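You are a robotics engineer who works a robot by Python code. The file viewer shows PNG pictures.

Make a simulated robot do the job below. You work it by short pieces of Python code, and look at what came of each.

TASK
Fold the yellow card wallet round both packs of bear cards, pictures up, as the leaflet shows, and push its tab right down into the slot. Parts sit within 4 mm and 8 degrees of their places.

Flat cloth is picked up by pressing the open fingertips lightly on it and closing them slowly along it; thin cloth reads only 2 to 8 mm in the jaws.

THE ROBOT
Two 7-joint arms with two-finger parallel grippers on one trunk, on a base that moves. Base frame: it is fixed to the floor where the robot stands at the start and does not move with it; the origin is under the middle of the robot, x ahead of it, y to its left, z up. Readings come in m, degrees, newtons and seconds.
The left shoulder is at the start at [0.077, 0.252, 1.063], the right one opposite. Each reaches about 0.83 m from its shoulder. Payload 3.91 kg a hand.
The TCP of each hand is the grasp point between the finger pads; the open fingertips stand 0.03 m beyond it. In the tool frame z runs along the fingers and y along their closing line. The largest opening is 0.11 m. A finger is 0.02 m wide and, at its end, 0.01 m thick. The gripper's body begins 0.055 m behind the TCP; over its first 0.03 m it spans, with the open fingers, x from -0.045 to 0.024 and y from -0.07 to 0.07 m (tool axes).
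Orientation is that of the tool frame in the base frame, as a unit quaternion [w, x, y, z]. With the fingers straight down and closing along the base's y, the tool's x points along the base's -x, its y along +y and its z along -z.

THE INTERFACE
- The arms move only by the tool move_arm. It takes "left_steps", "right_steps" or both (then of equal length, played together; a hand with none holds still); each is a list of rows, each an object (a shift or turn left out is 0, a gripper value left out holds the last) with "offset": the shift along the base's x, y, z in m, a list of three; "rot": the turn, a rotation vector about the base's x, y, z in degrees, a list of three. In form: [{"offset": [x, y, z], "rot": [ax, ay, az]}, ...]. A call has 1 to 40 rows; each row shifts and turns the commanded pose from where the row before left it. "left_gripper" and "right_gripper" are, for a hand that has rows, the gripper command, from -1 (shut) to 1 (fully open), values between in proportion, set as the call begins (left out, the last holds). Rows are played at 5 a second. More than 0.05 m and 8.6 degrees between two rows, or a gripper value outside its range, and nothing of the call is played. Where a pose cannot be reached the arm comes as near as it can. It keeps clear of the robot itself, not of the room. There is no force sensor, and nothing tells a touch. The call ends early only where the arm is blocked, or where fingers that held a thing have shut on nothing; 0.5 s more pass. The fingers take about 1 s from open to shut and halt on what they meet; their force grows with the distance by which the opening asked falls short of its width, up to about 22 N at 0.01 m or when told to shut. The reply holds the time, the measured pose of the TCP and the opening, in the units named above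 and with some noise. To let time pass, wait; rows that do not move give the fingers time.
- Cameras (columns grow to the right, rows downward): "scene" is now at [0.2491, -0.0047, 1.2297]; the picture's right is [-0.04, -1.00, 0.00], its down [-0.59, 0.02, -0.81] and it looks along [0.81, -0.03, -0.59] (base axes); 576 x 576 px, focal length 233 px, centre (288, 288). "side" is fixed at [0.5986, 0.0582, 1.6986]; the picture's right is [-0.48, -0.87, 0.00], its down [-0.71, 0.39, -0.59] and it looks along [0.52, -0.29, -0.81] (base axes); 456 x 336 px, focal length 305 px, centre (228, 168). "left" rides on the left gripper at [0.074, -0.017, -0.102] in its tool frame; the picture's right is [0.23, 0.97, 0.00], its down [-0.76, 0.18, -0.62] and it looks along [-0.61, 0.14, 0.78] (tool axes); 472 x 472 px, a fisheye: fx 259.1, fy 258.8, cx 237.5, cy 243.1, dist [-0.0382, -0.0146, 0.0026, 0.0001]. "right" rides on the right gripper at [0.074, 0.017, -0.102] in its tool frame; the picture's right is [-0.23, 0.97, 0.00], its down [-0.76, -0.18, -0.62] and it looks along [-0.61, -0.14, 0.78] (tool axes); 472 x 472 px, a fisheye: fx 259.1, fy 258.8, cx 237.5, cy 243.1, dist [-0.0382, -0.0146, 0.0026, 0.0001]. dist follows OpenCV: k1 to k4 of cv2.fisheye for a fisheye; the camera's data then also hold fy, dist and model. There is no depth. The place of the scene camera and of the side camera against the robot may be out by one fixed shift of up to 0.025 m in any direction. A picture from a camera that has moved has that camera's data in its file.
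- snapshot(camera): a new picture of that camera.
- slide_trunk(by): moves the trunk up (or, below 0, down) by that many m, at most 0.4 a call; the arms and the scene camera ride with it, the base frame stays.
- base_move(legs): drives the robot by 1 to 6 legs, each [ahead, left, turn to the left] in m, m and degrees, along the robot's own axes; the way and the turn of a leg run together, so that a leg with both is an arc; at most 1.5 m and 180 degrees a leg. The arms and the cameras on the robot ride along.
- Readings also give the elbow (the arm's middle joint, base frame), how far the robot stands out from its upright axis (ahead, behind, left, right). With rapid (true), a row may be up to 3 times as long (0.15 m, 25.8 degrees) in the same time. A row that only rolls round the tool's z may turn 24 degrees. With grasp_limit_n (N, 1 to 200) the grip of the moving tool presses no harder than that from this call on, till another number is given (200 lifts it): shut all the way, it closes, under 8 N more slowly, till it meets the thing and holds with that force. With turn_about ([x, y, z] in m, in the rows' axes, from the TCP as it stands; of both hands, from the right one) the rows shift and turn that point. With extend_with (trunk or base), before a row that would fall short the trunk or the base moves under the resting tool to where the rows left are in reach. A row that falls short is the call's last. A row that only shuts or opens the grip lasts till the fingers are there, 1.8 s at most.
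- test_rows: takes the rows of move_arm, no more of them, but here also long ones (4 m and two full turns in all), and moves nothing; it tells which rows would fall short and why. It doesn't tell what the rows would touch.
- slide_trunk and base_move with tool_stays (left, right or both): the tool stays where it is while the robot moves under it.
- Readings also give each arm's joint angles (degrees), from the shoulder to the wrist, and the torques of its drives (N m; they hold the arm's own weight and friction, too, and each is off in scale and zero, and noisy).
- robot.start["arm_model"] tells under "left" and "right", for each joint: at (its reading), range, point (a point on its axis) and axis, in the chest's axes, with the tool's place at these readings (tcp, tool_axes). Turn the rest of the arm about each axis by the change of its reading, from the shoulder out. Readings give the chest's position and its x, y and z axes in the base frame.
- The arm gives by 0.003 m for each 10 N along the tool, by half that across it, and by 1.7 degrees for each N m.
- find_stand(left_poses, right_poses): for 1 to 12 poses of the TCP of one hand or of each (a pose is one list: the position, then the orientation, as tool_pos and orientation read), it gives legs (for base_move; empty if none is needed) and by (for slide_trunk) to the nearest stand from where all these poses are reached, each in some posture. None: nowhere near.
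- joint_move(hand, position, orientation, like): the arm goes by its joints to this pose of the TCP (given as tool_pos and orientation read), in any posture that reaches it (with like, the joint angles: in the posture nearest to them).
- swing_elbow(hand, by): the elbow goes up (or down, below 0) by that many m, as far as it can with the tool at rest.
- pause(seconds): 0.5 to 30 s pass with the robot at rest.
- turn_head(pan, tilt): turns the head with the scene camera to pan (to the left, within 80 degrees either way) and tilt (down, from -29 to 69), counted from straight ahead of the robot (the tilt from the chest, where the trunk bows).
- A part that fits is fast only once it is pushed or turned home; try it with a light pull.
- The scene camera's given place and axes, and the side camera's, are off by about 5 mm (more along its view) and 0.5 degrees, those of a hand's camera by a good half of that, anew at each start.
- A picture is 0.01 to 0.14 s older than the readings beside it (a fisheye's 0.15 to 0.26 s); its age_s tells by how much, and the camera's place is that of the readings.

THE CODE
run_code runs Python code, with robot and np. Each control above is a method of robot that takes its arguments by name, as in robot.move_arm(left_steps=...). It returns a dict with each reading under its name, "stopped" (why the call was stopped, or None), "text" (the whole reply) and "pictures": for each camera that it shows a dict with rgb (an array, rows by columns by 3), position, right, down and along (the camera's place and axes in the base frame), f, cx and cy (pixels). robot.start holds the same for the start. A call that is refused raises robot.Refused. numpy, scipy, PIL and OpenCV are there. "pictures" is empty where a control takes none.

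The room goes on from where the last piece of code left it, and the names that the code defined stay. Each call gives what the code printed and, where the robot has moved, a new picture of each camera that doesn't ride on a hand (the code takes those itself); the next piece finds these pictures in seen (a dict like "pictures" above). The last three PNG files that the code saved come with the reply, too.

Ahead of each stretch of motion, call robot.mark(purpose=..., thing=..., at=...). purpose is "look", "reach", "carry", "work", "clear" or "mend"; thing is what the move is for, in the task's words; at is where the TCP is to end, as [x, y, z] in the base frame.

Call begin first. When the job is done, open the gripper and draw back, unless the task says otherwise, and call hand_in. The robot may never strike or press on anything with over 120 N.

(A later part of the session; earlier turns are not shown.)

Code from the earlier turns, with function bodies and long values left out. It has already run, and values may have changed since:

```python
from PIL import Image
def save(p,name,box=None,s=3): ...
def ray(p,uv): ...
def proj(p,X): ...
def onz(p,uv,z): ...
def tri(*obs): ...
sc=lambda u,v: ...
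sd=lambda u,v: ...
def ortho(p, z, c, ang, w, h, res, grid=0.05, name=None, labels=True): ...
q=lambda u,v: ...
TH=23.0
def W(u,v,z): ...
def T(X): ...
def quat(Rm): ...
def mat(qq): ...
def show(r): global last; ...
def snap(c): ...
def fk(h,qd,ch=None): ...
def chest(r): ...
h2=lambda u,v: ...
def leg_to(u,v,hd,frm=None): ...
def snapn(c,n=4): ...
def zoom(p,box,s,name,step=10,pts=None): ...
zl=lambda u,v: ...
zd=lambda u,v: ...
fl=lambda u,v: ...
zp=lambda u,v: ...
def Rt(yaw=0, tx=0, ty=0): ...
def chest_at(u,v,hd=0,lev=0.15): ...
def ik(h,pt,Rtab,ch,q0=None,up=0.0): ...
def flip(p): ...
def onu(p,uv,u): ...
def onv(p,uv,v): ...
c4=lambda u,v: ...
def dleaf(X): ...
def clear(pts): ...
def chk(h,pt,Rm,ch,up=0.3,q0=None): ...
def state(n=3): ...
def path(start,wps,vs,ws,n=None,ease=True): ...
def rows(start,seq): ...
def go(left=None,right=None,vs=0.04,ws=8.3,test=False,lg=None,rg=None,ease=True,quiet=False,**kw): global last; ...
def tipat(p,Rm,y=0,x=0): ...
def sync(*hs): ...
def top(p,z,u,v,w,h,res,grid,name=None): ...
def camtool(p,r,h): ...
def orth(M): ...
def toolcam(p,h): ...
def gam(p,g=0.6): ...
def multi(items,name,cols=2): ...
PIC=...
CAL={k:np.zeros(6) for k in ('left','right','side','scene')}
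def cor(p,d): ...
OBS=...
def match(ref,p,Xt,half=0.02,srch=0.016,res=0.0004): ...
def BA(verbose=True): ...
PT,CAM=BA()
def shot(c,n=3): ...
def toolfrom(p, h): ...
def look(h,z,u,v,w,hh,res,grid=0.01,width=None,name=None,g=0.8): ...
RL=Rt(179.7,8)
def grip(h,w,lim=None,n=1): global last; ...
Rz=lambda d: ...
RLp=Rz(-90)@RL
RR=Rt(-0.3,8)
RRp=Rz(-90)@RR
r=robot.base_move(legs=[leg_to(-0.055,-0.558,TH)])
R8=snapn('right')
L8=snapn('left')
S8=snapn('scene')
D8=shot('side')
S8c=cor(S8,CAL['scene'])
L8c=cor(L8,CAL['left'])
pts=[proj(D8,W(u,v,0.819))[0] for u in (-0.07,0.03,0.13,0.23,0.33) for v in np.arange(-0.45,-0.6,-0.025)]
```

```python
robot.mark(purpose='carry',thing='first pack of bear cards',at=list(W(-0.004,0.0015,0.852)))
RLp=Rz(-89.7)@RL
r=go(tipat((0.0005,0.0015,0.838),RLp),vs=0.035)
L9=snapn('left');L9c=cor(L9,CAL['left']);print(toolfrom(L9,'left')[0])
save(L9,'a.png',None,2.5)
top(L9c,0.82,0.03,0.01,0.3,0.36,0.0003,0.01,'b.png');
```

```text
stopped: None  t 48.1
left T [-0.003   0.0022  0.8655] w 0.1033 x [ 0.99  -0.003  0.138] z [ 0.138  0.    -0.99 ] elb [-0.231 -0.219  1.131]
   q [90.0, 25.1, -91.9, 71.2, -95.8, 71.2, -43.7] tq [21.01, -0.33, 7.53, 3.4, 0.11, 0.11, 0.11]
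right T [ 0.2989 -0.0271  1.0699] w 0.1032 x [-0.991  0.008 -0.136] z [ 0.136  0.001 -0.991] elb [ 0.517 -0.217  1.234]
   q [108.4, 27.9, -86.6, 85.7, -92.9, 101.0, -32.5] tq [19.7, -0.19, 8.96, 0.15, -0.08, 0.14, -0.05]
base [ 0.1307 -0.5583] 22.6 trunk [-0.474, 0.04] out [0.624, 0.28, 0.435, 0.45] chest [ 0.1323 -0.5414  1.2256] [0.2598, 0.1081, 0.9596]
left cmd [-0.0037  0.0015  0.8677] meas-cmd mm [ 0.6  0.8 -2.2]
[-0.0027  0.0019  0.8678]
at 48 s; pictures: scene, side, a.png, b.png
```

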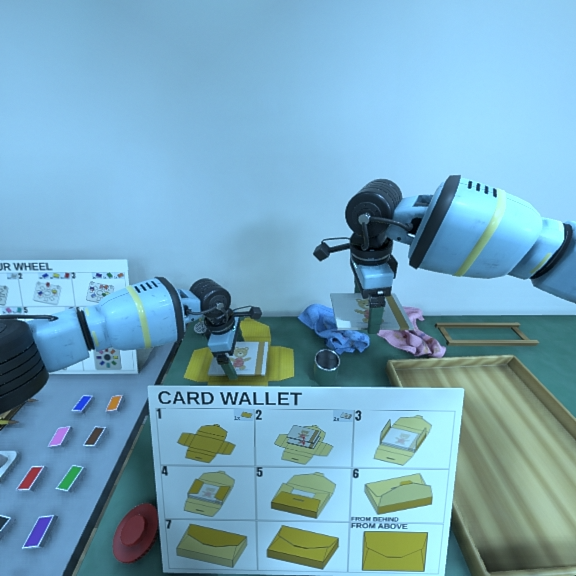

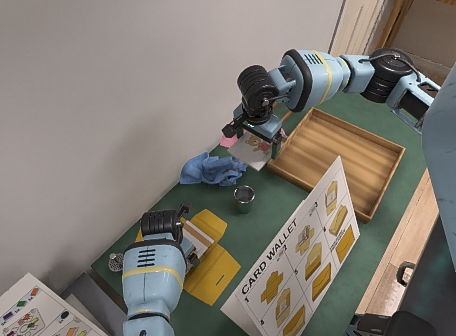

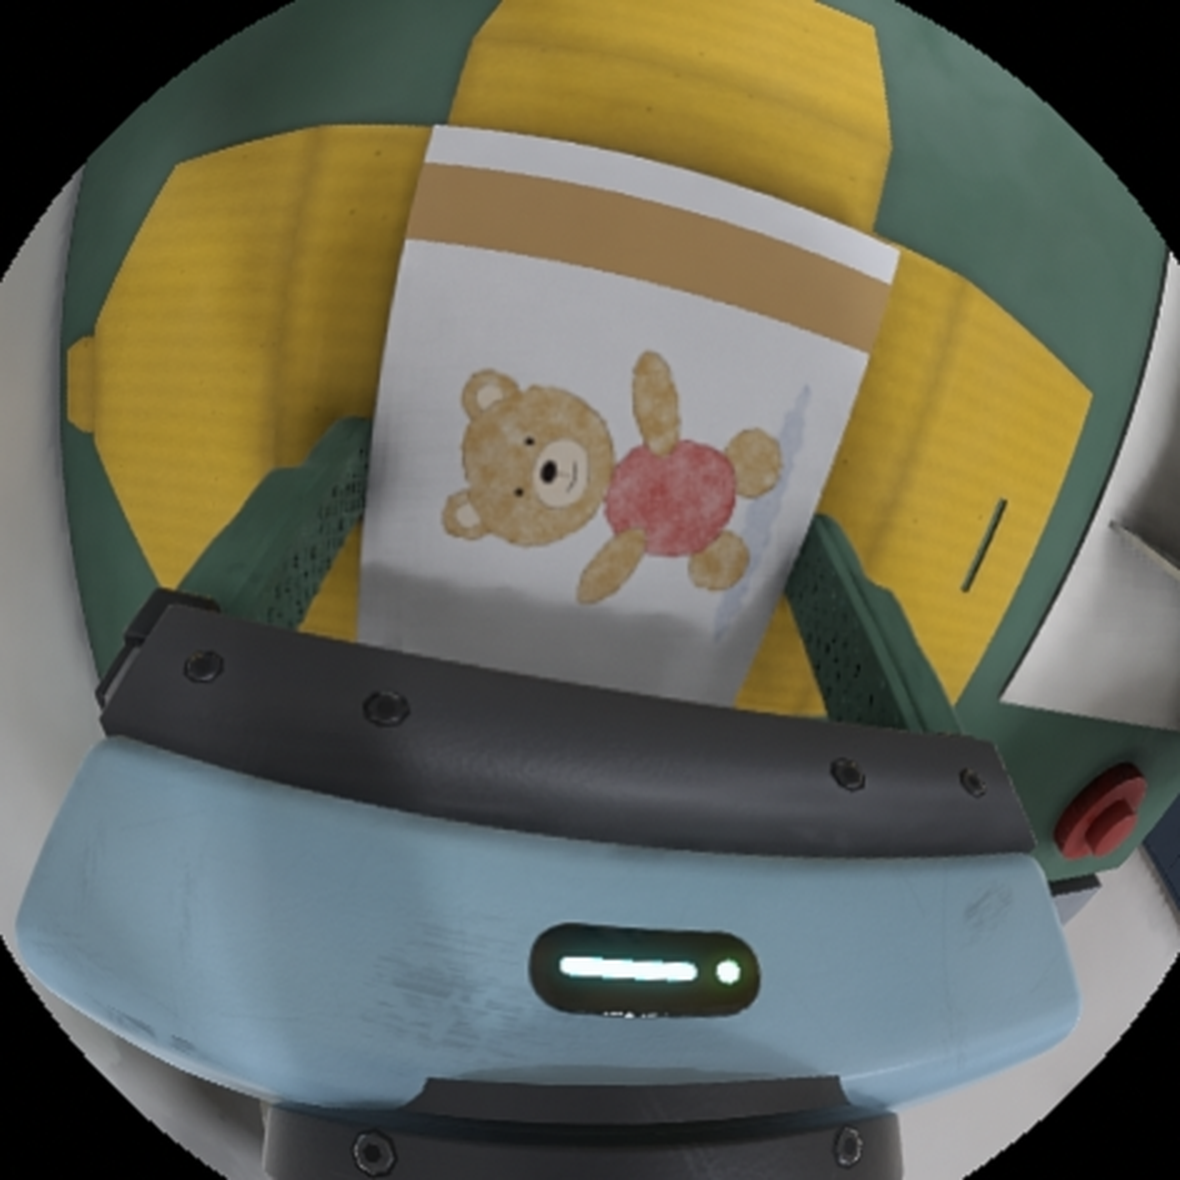

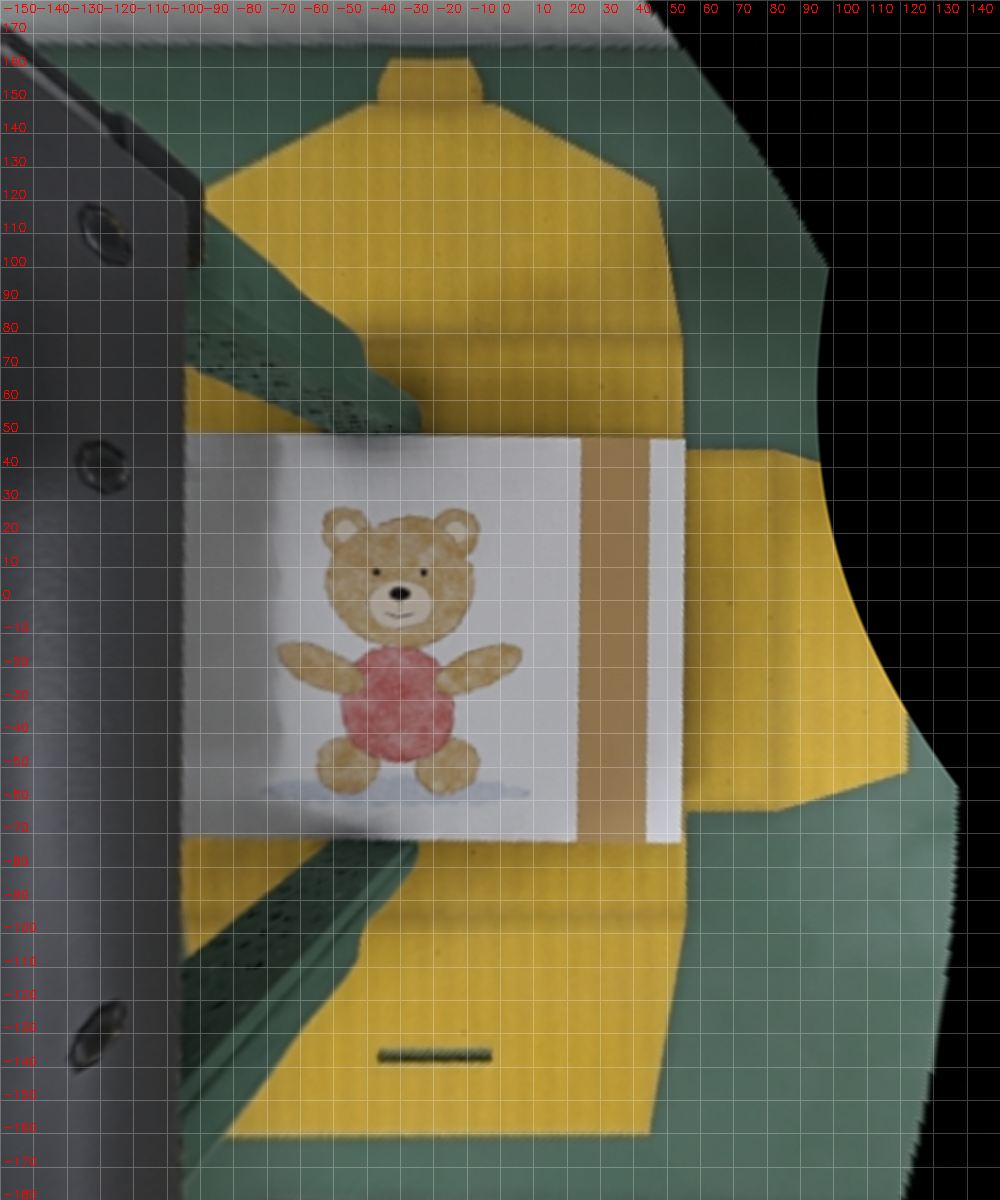

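```python
PIC.update({'L8':(L8,'left'),'L9':(L9,'left'),'S8':(S8,'scene')})
def o2p(p,z,u,v,w,h,res): return lambda x,y: tuple(proj(p,W(u+(x-int(w/res)/2)*res,v+(int(h/res)/2-y)*res,z))[0])
f9=o2p(L9c,0.82,0.03,0.01,0.3,0.36,0.0003); f8=o2p(L8c,0.82,0,0.01,0.36,0.38,0.0005); fs=o2p(S8c,0.82,0,0.01,0.36,0.38,0.0005)
OBS.update({'lidR':{'L9':f9(655,187),'L8':f8(1229.5-720,129),'D':zd(617,134)},'tabR':{'L9':f9(470,58),'L8':f8(1118-720,50)},'tabL':{'L9':f9(389,59),'L8':f8(1068-720,49.5)},
'rfF':{'L9':f9(907,771),'L8':f8(1384-720,486),'D':zd(1035,237),'S8':fs(668,481)},'rfB':{'L8':f8(1383.5-720,313),'D':zd(881,129),'S8':fs(666,306)},
'ffR':{'L9':f9(649,1133.5),'D':zd(1130,537)},'lidL':{'L8':f8(955-720,130),'D':zd(383,366),'S4':(585/9,285+211/9)}})
OBS['flapF']['S8']=fs(86,486);OBS['flapB']['S8']=fs(85,311);OBS['baseBL']['S8']=fs(220,285);OBS['baseBR']['S8']=fs(530,283)
OBS['foot']={'L9':q(999,698),'L2':zl(595,142),'D':sd(660,930)}
PT,CAM=BA()
L9c=cor(L9,CAL['left'])
t,Rm=toolfrom(L9,'left')
for z in (0.843,0.845,0.847):
    a_,b_=T(onz(L9c,q(433,124),z)),T(onz(L9c,q(901,251),z)); print(z,a_,b_,np.linalg.norm(a_-b_),T(onz(L9c,q(548.5,471),z)))
print(t+0.03*Rm[:,2])
```

```text
cost 43.84178179585099 127
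left [ 0.87  3.13  1.59  0.22 -0.09  0.04]
right [ 1.65  1.77  1.48  0.28 -0.04  0.08]
side [-2.06  3.42 27.76 -0.14  0.32 -0.29]
scene [ 7.55 11.39 14.7   0.05 -0.5   0.05]
p1FR [0.7226 0.0213 0.8392]
p1FL [0.6178 0.0223 0.8399]
p2BR [0.8583 0.1668 0.84  ]
p2FR [0.8581 0.0207 0.8397]
p2FL [0.7552 0.0216 0.8415]
n1 [0.6594 0.0948 0.8405]
n2 [0.795  0.0942 0.8406]
leafBL [-0.0506 -0.3669  0.8213]
ff [-0.0554 -0.1545  0.8206]
baseFL [-0.0696 -0.0582  0.8218]
flapF [-0.1367 -0.0445  0.819 ]
flapB [-0.1369  0.0426  0.8189]
baseBL [-0.0691  0.0568  0.8176]
baseBR [0.085  0.0572 0.8183]
leafTL [-0.048  -0.2158  1.0831]
leafTR [ 0.371  -0.2217  1.0835]
tableBL [-0.1853  0.1811  0.8147]
b1 [0.6877 0.0943 0.8402]
b2 [0.8227 0.0933 0.8405]
lidR [0.077  0.1375 0.8169]
tabR [0.02   0.1777 0.8162]
tabL [-0.0054  0.1785  0.815 ]
rfF [ 0.154  -0.0422  0.8179]
rfB [0.1531 0.0442 0.8204]
ffR [ 0.0748 -0.1528  0.8177]
lidL [-0.0616  0.1362  0.8184]
foot [-0.048  -0.1753  0.8177]
R6 [ 0.19 -0.83 -0.11  0.06  0.03 -0.03]
0.843 [0.0812 0.053  0.843 ] [ 0.0799 -0.0513  0.843 ] 0.10433351226698291 [0.0079 0.013  0.843 ]
0.845 [0.0808 0.0525 0.845 ] [ 0.0795 -0.0503  0.845 ] 0.10280219937068784 [0.0086 0.0131 0.845 ]
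0.847 [0.0804 0.0519 0.847 ] [ 0.0792 -0.0493  0.847 ] 0.10127088647439256 [0.0092 0.0131 0.847 ]
[0.0015 0.0018 0.8381]
at 48 s; pictures: none, as the robot has not moved
```

```python
ZT=0.818
RLp=Rz(0.9)@RLp
r=go([tipat((0.0004,-0.0004,0.83),RLp),tipat((0.0004,-0.0004,0.8205),RLp)],vs=0.008)
La=shot('left')
robot.mark(purpose='clear',thing='first pack of bear cards',at=list(W(-0.004,0.0,0.875)))
grip('left',0.11)
r=go(tipat((0.0004,-0.0004,0.845),RLp),vs=0.015,quiet=True)
Lb=shot('left')
Image.fromarray(np.hstack([top(p,ZT,0.03,0.01,0.22,0.36,0.0003,0.01) for p in (La,Lb)])).save('a.png')
top(Lb,ZT+0.0065,0.03,0.0,0.22,0.16,0.0002,0.01,'b.png');
```

```text
stopped: None  t 49.4
left T [-0.0018  0.0002  0.8531] w 0.1033 x [0.99  0.009 0.141] z [ 0.141 -0.002 -0.99 ] elb [-0.227 -0.22   1.123]
   q [88.6, 24.7, -92.2, 70.2, -96.5, 69.7, -43.4] tq [19.18, -1.65, 6.2, 2.63, 0.04, -0.02, 0.06]
right T [ 0.2989 -0.0275  1.0698] w 0.1032 x [-0.991  0.008 -0.136] z [ 0.136  0.003 -0.991] elb [ 0.517 -0.217  1.234]
   q [108.3, 27.9, -86.6, 85.7, -92.9, 101.0, -32.6] tq [19.54, -0.52, 9.0, -0.23, -0.12, 0.06, -0.04]
base [ 0.1306 -0.5584] 22.6 trunk [-0.474, 0.04] out [0.623, 0.28, 0.433, 0.45] chest [ 0.1324 -0.5419  1.2257] [0.2591, 0.1078, 0.9598]
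left cmd [-0.0038 -0.0005  0.8502] meas-cmd mm [1.9 0.7 2.9]
left width 0.1096 None
left cmd [-0.0038 -0.0005  0.8747] meas-cmd mm [1.1 0.7 0.8]
at 51 s; pictures: scene, side, a.png, b.png
```

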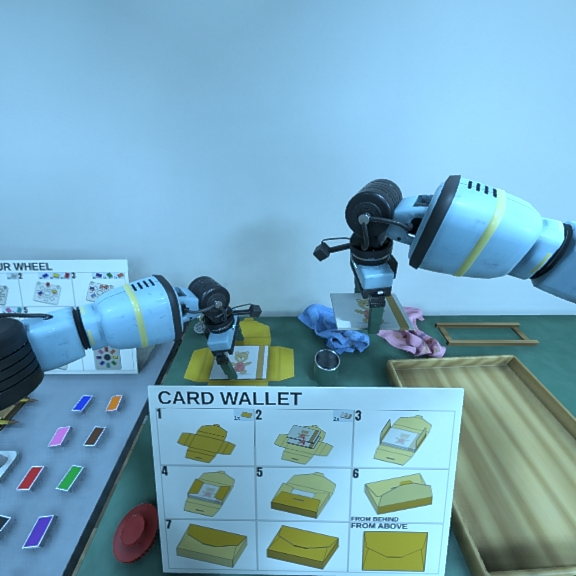

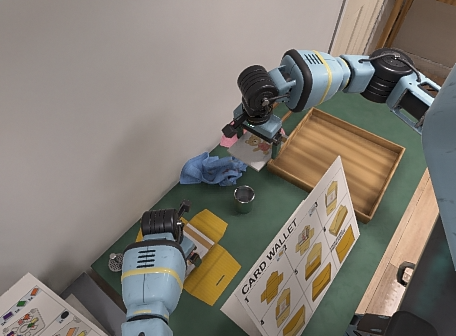

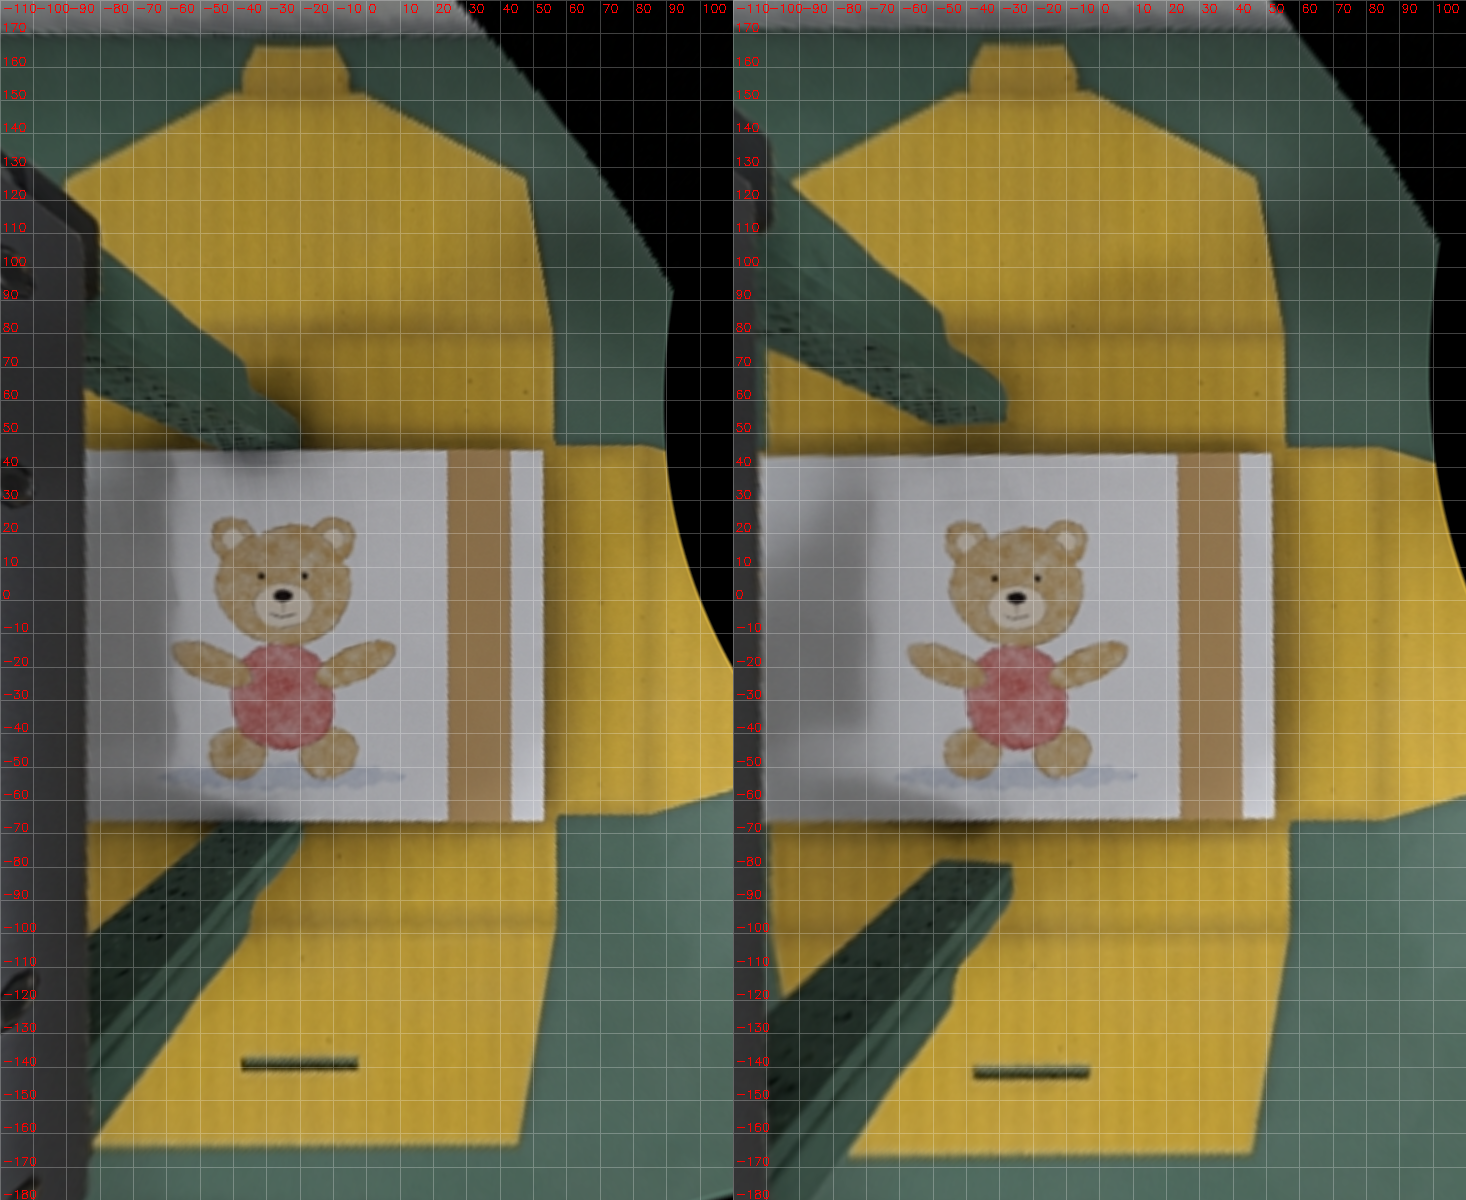

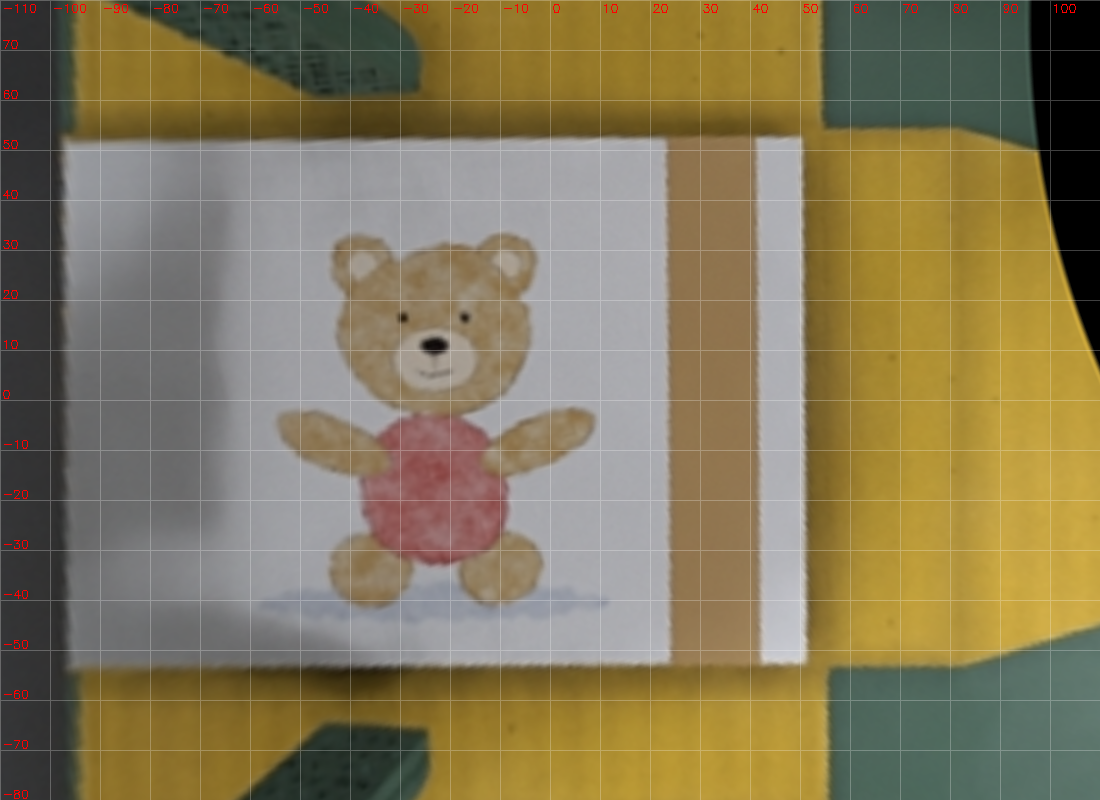

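```python
ZT=0.8207
robot.mark(purpose='clear',thing='first pack of bear cards',at=list(W(-0.034,-0.03,1.01)))
r=go(tipat((-0.03,-0.03,0.98),RLp),vs=0.04,quiet=True)
robot.mark(purpose='carry',thing='second pack of bear cards',at=list(W(-0.004,0.0,0.858)))
r=robot.base_move(legs=[leg_to(0.105,-0.605,TH+27)]);show(r);sync()
chk('right',*tipat((0.0,0.0,0.828),RRp),chest(last),up=0.5,q0=np.array([105,-5,-140,50,-55,60,-40.]))
chk('right',*tipat((0.0,0.0,0.828),RRp),chest(last),up=0,q0=np.array(last['right_joint angles']))
```

```text
left cmd [-0.0342 -0.0301  1.0097] meas-cmd mm [ 0.7  0.  -1. ]
stopped: None  t 55.0
left T [-0.2797 -0.2094  1.0086] w 0.1101 x [0.876 0.461 0.141] z [ 0.124  0.067 -0.99 ] elb [-0.417 -0.509  1.199]
   q [102.4, 36.6, -88.1, 90.5, -88.6, 83.0, -35.3] tq [19.62, -1.03, 8.45, 1.65, 0.11, 0.19, 0.07]
right T [ 0.0142 -0.0551  1.0694] w 0.1032 x [-0.887 -0.441 -0.135] z [ 0.119  0.063 -0.991] elb [ 0.292 -0.125  1.235]
   q [108.4, 27.9, -86.6, 85.7, -92.9, 101.0, -32.5] tq [19.8, -0.74, 8.68, 0.17, -0.16, 0.17, -0.04]
base [ 0.1092 -0.602 ] 49.8 trunk [-0.474, 0.04] out [0.597, 0.28, 0.495, 0.449] chest [ 0.1002 -0.5894  1.2259] [0.1824, 0.2148, 0.9595]
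right [-0.004 -0.     0.858] q [ 110.    3. -147.   52.  -49.   59.  -30.] err 0.0 0.0 elb [ 0.17 -0.16  1.22] clr 0.056
right [-0.004 -0.     0.858] q [  90.   15.  -91.   52. -103.   83.  -24.] err 0.0 0.0 elb [ 0.23 -0.15  1.13] clr -0.012
at 55 s; pictures: scene, side
```

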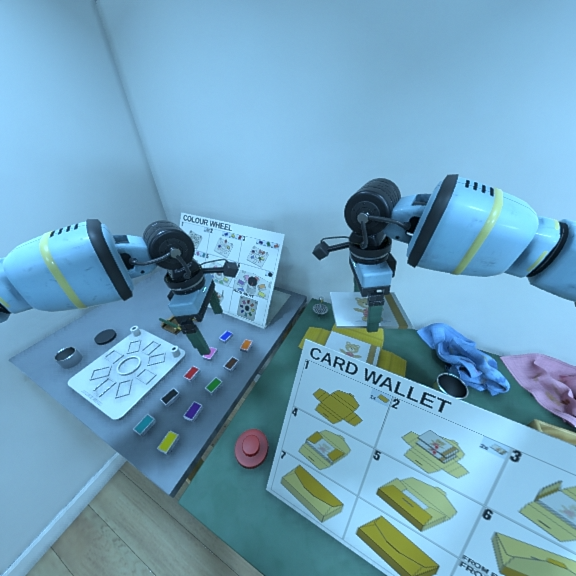

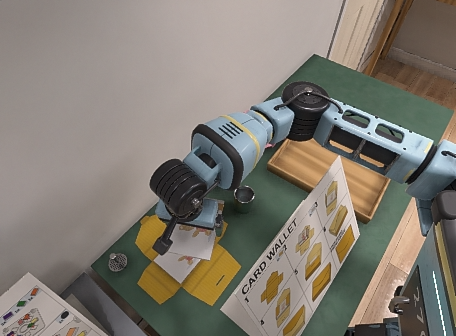

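```python
def clr_now():
    for h in ('left','right'): print(h,'leaflet clearance',round(clear(T(fk(h,last[h+'_joint angles'],chest(last))[2])),3))
r=robot.swing_elbow(hand='right',by=0.13);show(r)
RRp=Rz(-89.0)@RR
r=go(None,tipat((0.0005,0.0,0.92),RRp),vs=0.035,ws=7);clr_now()
```

```text
stopped: None  t 56.8
left T [-0.2795 -0.2091  1.0082] w 0.1101 x [0.876 0.461 0.139] z [ 0.123  0.066 -0.99 ] elb [-0.416 -0.51   1.203]
   q [102.4, 36.6, -88.1, 90.4, -88.6, 82.9, -35.3] tq [19.66, -0.57, 8.5, 2.33, 0.08, 0.27, 0.1]
right T [ 0.0144 -0.0546  1.0689] w 0.1032 x [-0.887 -0.441 -0.135] z [ 0.119  0.063 -0.991] elb [ 0.267 -0.159  1.36 ]
   q [135.4, 19.8, -128.8, 85.7, -63.4, 73.5, -38.3] tq [19.95, 0.16, 7.39, -3.37, -0.19, 0.17, 0.0]
base [ 0.1092 -0.602 ] 49.8 trunk [-0.474, 0.04] out [0.598, 0.28, 0.494, 0.422] chest [ 0.1006 -0.5891  1.2262] [0.1823, 0.2141, 0.9596]
stopped: None  t 58.4
left T [-0.2796 -0.2093  1.0089] w 0.1101 x [0.876 0.461 0.141] z [ 0.124  0.067 -0.99 ] elb [-0.415 -0.512  1.204]
   q [102.4, 36.6, -88.1, 90.5, -88.6, 82.9, -35.3] tq [18.58, -0.64, 8.62, 1.6, 0.12, 0.13, 0.06]
right T [-0.0027 -0.0013  0.9486] w 0.1032 x [-0.99  -0.012 -0.138] z [ 0.138  0.006 -0.99 ] elb [ 0.222 -0.142  1.256]
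   q [115.4, 13.8, -126.5, 61.9, -67.6, 72.3, -23.4] tq [21.67, 0.2, 6.12, -3.03, -0.14, 0.02, -0.04]
base [ 0.1092 -0.602 ] 49.8 trunk [-0.474, 0.04] out [0.666, 0.28, 0.495, 0.389] chest [ 0.1005 -0.5895  1.2262] [0.182, 0.2141, 0.9597]
right cmd [-0.0037 -0.0001  0.9497] meas-cmd mm [ 1.  -1.2 -1.1]
left leaflet clearance 0.198
right leaflet clearance 0.097
at 58 s; pictures: scene, side
```

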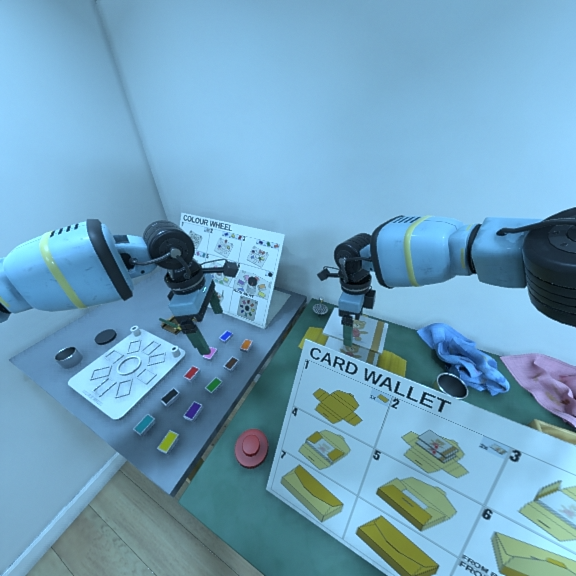

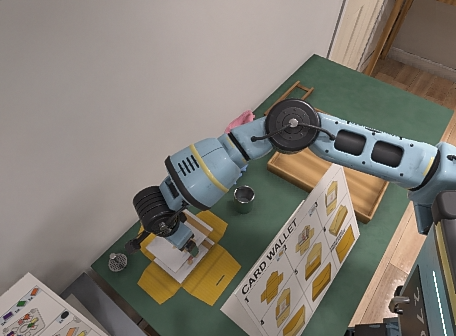

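```python
R10=snapn('right')
r=go(None,tipat((0.0005,0.0005,0.84),RRp),vs=0.025);clr_now()
R11=snapn('right');R11c=cor(R11,CAL['right']);R10c=cor(R10,CAL['right'])
t,Rm=toolfrom(R11,'right');print(t+0.03*Rm[:,2])
Image.fromarray(np.hstack([top(p,ZT,-0.03,0.01,0.24,0.36,0.0003,0.01) for p in (R10c,R11c)])).save('a.png')
top(R11c,(t+0.03*Rm[:,2])[2]+0.0058,0.0,0.0,0.22,0.16,0.0002,0.01,'b.png');
```

```text
stopped: None  t 59.9
left T [-0.2796 -0.2092  1.0087] w 0.1101 x [0.876 0.461 0.141] z [ 0.124  0.067 -0.99 ] elb [-0.415 -0.512  1.204]
   q [102.4, 36.6, -88.1, 90.5, -88.6, 82.9, -35.3] tq [18.88, -0.62, 8.63, 1.7, 0.14, 0.17, 0.07]
right T [-0.0013 -0.0006  0.8691] w 0.1032 x [-0.99  -0.014 -0.138] z [ 0.138  0.006 -0.99 ] elb [ 0.205 -0.146  1.201]
   q [106.0, 11.0, -127.3, 54.6, -70.4, 67.1, -25.0] tq [22.49, -0.49, 5.93, -2.26, -0.05, 0.11, 0.04]
base [ 0.1092 -0.602 ] 49.8 trunk [-0.474, 0.04] out [0.666, 0.28, 0.495, 0.373] chest [ 0.1004 -0.5893  1.2261] [0.1821, 0.2142, 0.9597]
right cmd [-0.0037  0.0004  0.8697] meas-cmd mm [ 2.4 -1.  -0.6]
left leaflet clearance 0.198
right leaflet clearance 0.047
[0.0022 0.     0.8409]
at 60 s; pictures: scene, side, a.png, b.png
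```

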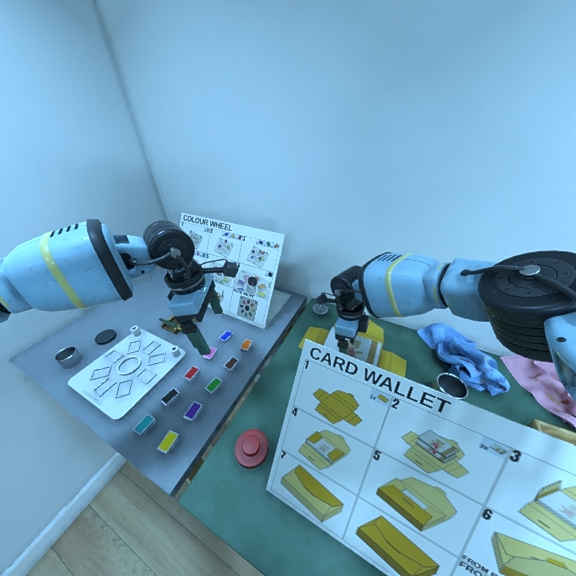

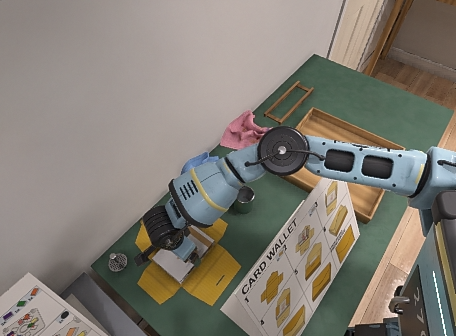

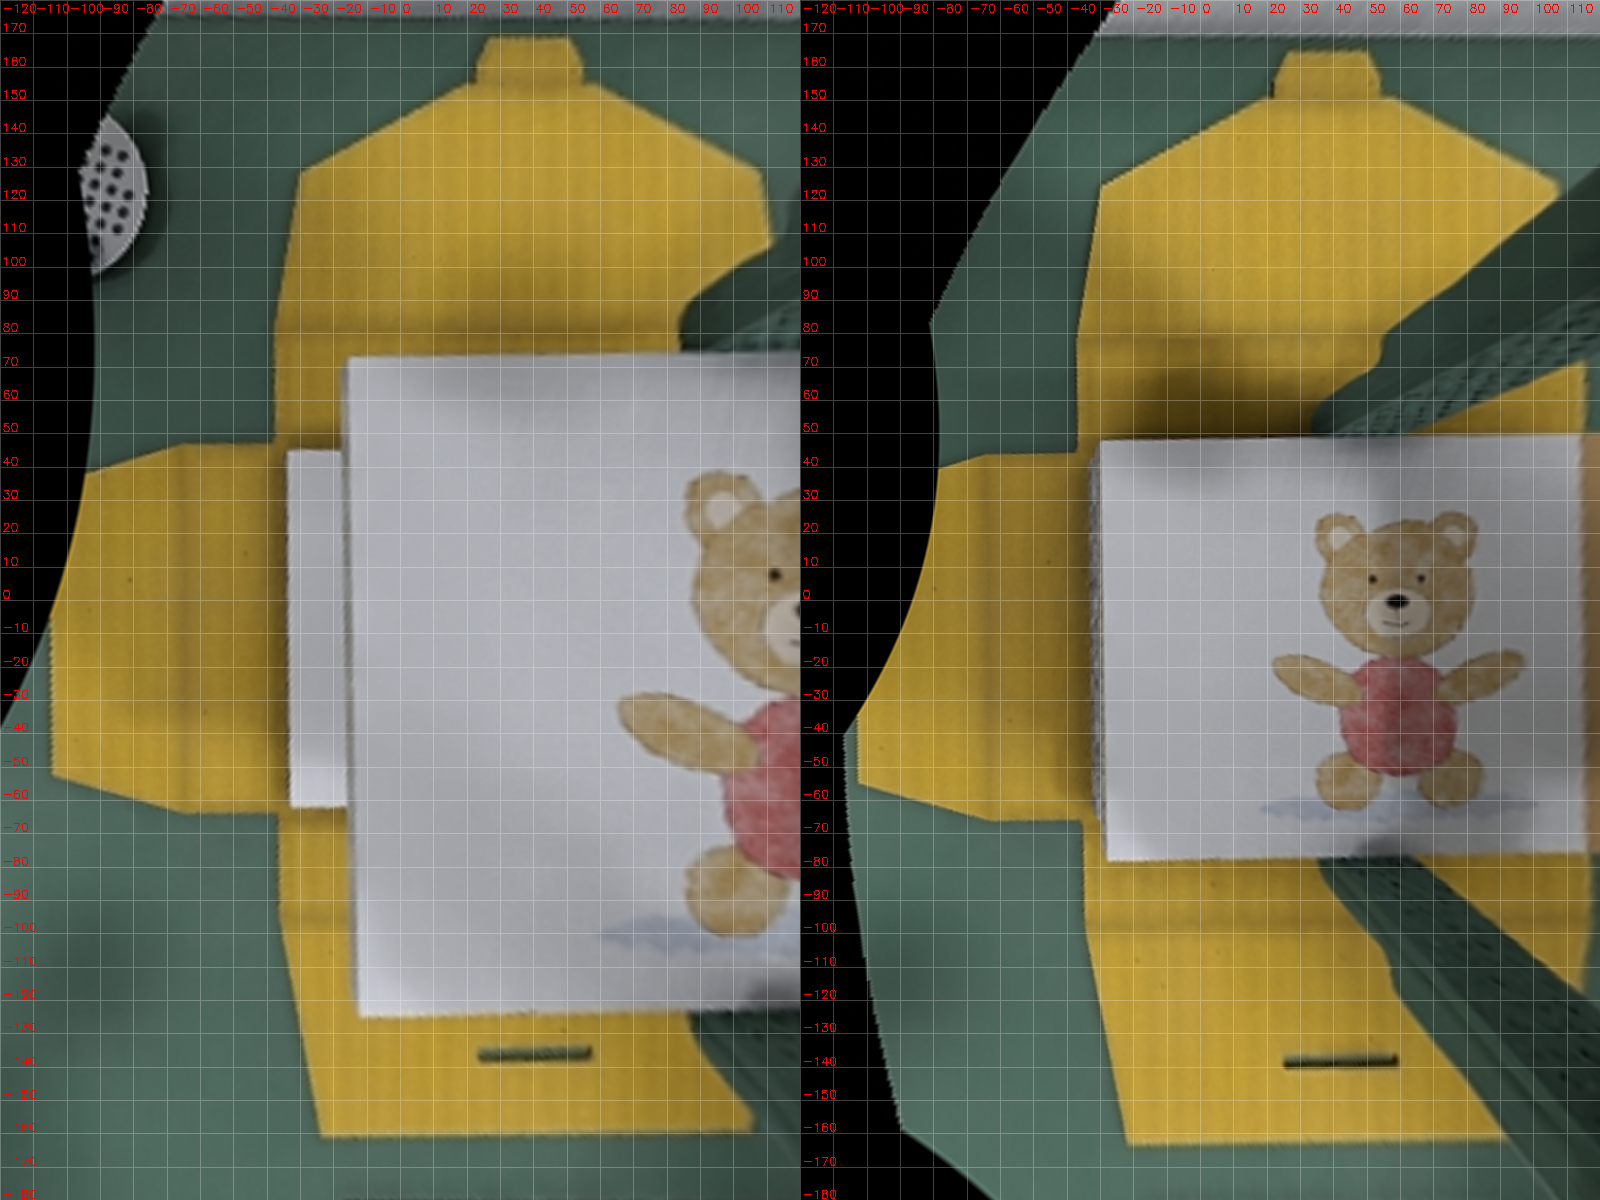

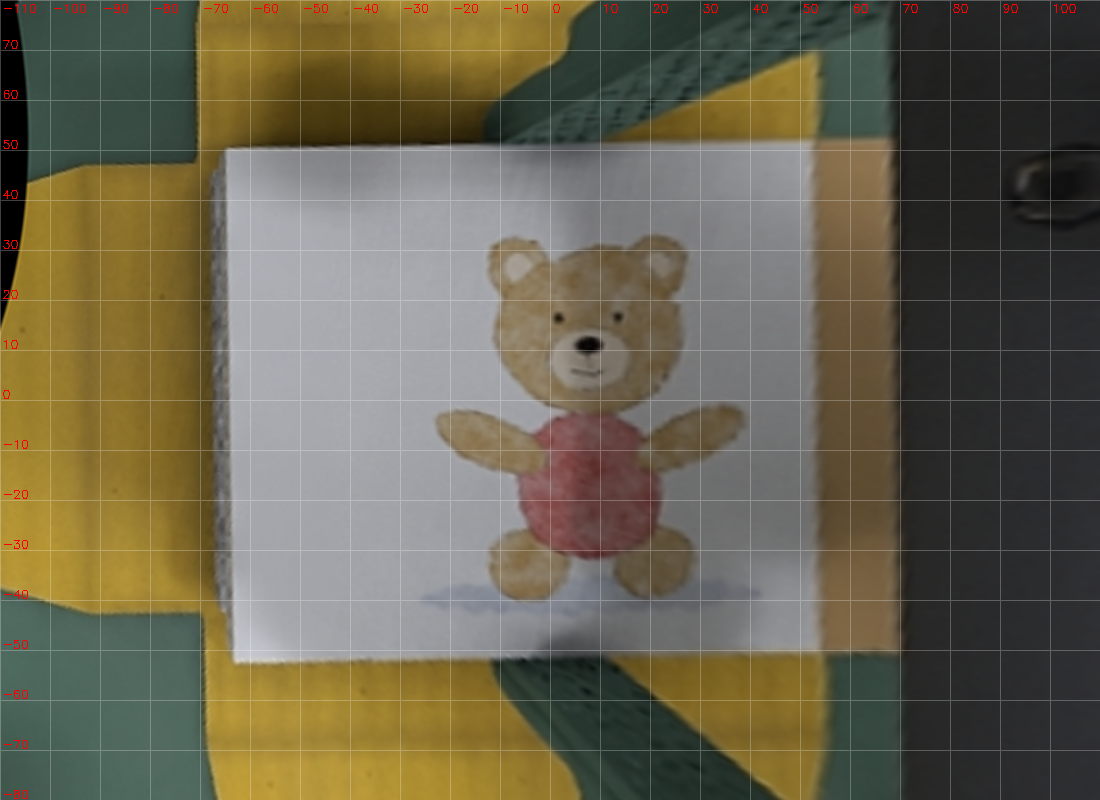

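```python
r=go(None,[tipat((0.0029,0.0005,0.835),RRp),tipat((0.0029,0.0005,0.8290),RRp)],vs=0.006)
robot.mark(purpose='clear',thing='second pack of bear cards',at=list(W(0.0,0.0,0.90)))
grip('right',0.11)
r=go(None,tipat((0.0029,0.0005,0.87),RRp),vs=0.02,quiet=True)
R12=shot('right')
save(R12,'a.png',None,2.5)
top(R12,ZT+0.013,0.0,0.0,0.26,0.18,0.0002,0.01,'b.png');
```

```text
stopped: None  t 60.9
left T [-0.2796 -0.2096  1.0086] w 0.1101 x [0.876 0.461 0.141] z [ 0.124  0.067 -0.99 ] elb [-0.415 -0.512  1.204]
   q [102.4, 36.6, -88.1, 90.5, -88.6, 82.9, -35.3] tq [19.49, -0.91, 8.27, 1.8, 0.18, 0.14, 0.07]
right T [-0.0014 -0.0013  0.8603] w 0.1032 x [-0.991 -0.012 -0.135] z [ 0.135  0.007 -0.991] elb [ 0.212 -0.144  1.188]
   q [103.4, 11.9, -123.5, 54.1, -74.8, 68.1, -24.4] tq [20.65, 0.25, 5.27, -2.6, -0.11, -0.08, -0.04]
base [ 0.1092 -0.602 ] 49.8 trunk [-0.474, 0.04] out [0.665, 0.28, 0.495, 0.378] chest [ 0.1005 -0.5898  1.2261] [0.1818, 0.214, 0.9598]
right cmd [-0.0013  0.0004  0.8587] meas-cmd mm [-0.1 -1.7  1.6]
right width 0.1099 None
right cmd [-0.0013  0.0004  0.8997] meas-cmd mm [ 0.6 -1.7 -0.2]
at 63 s; pictures: scene, side, a.png, b.png
```

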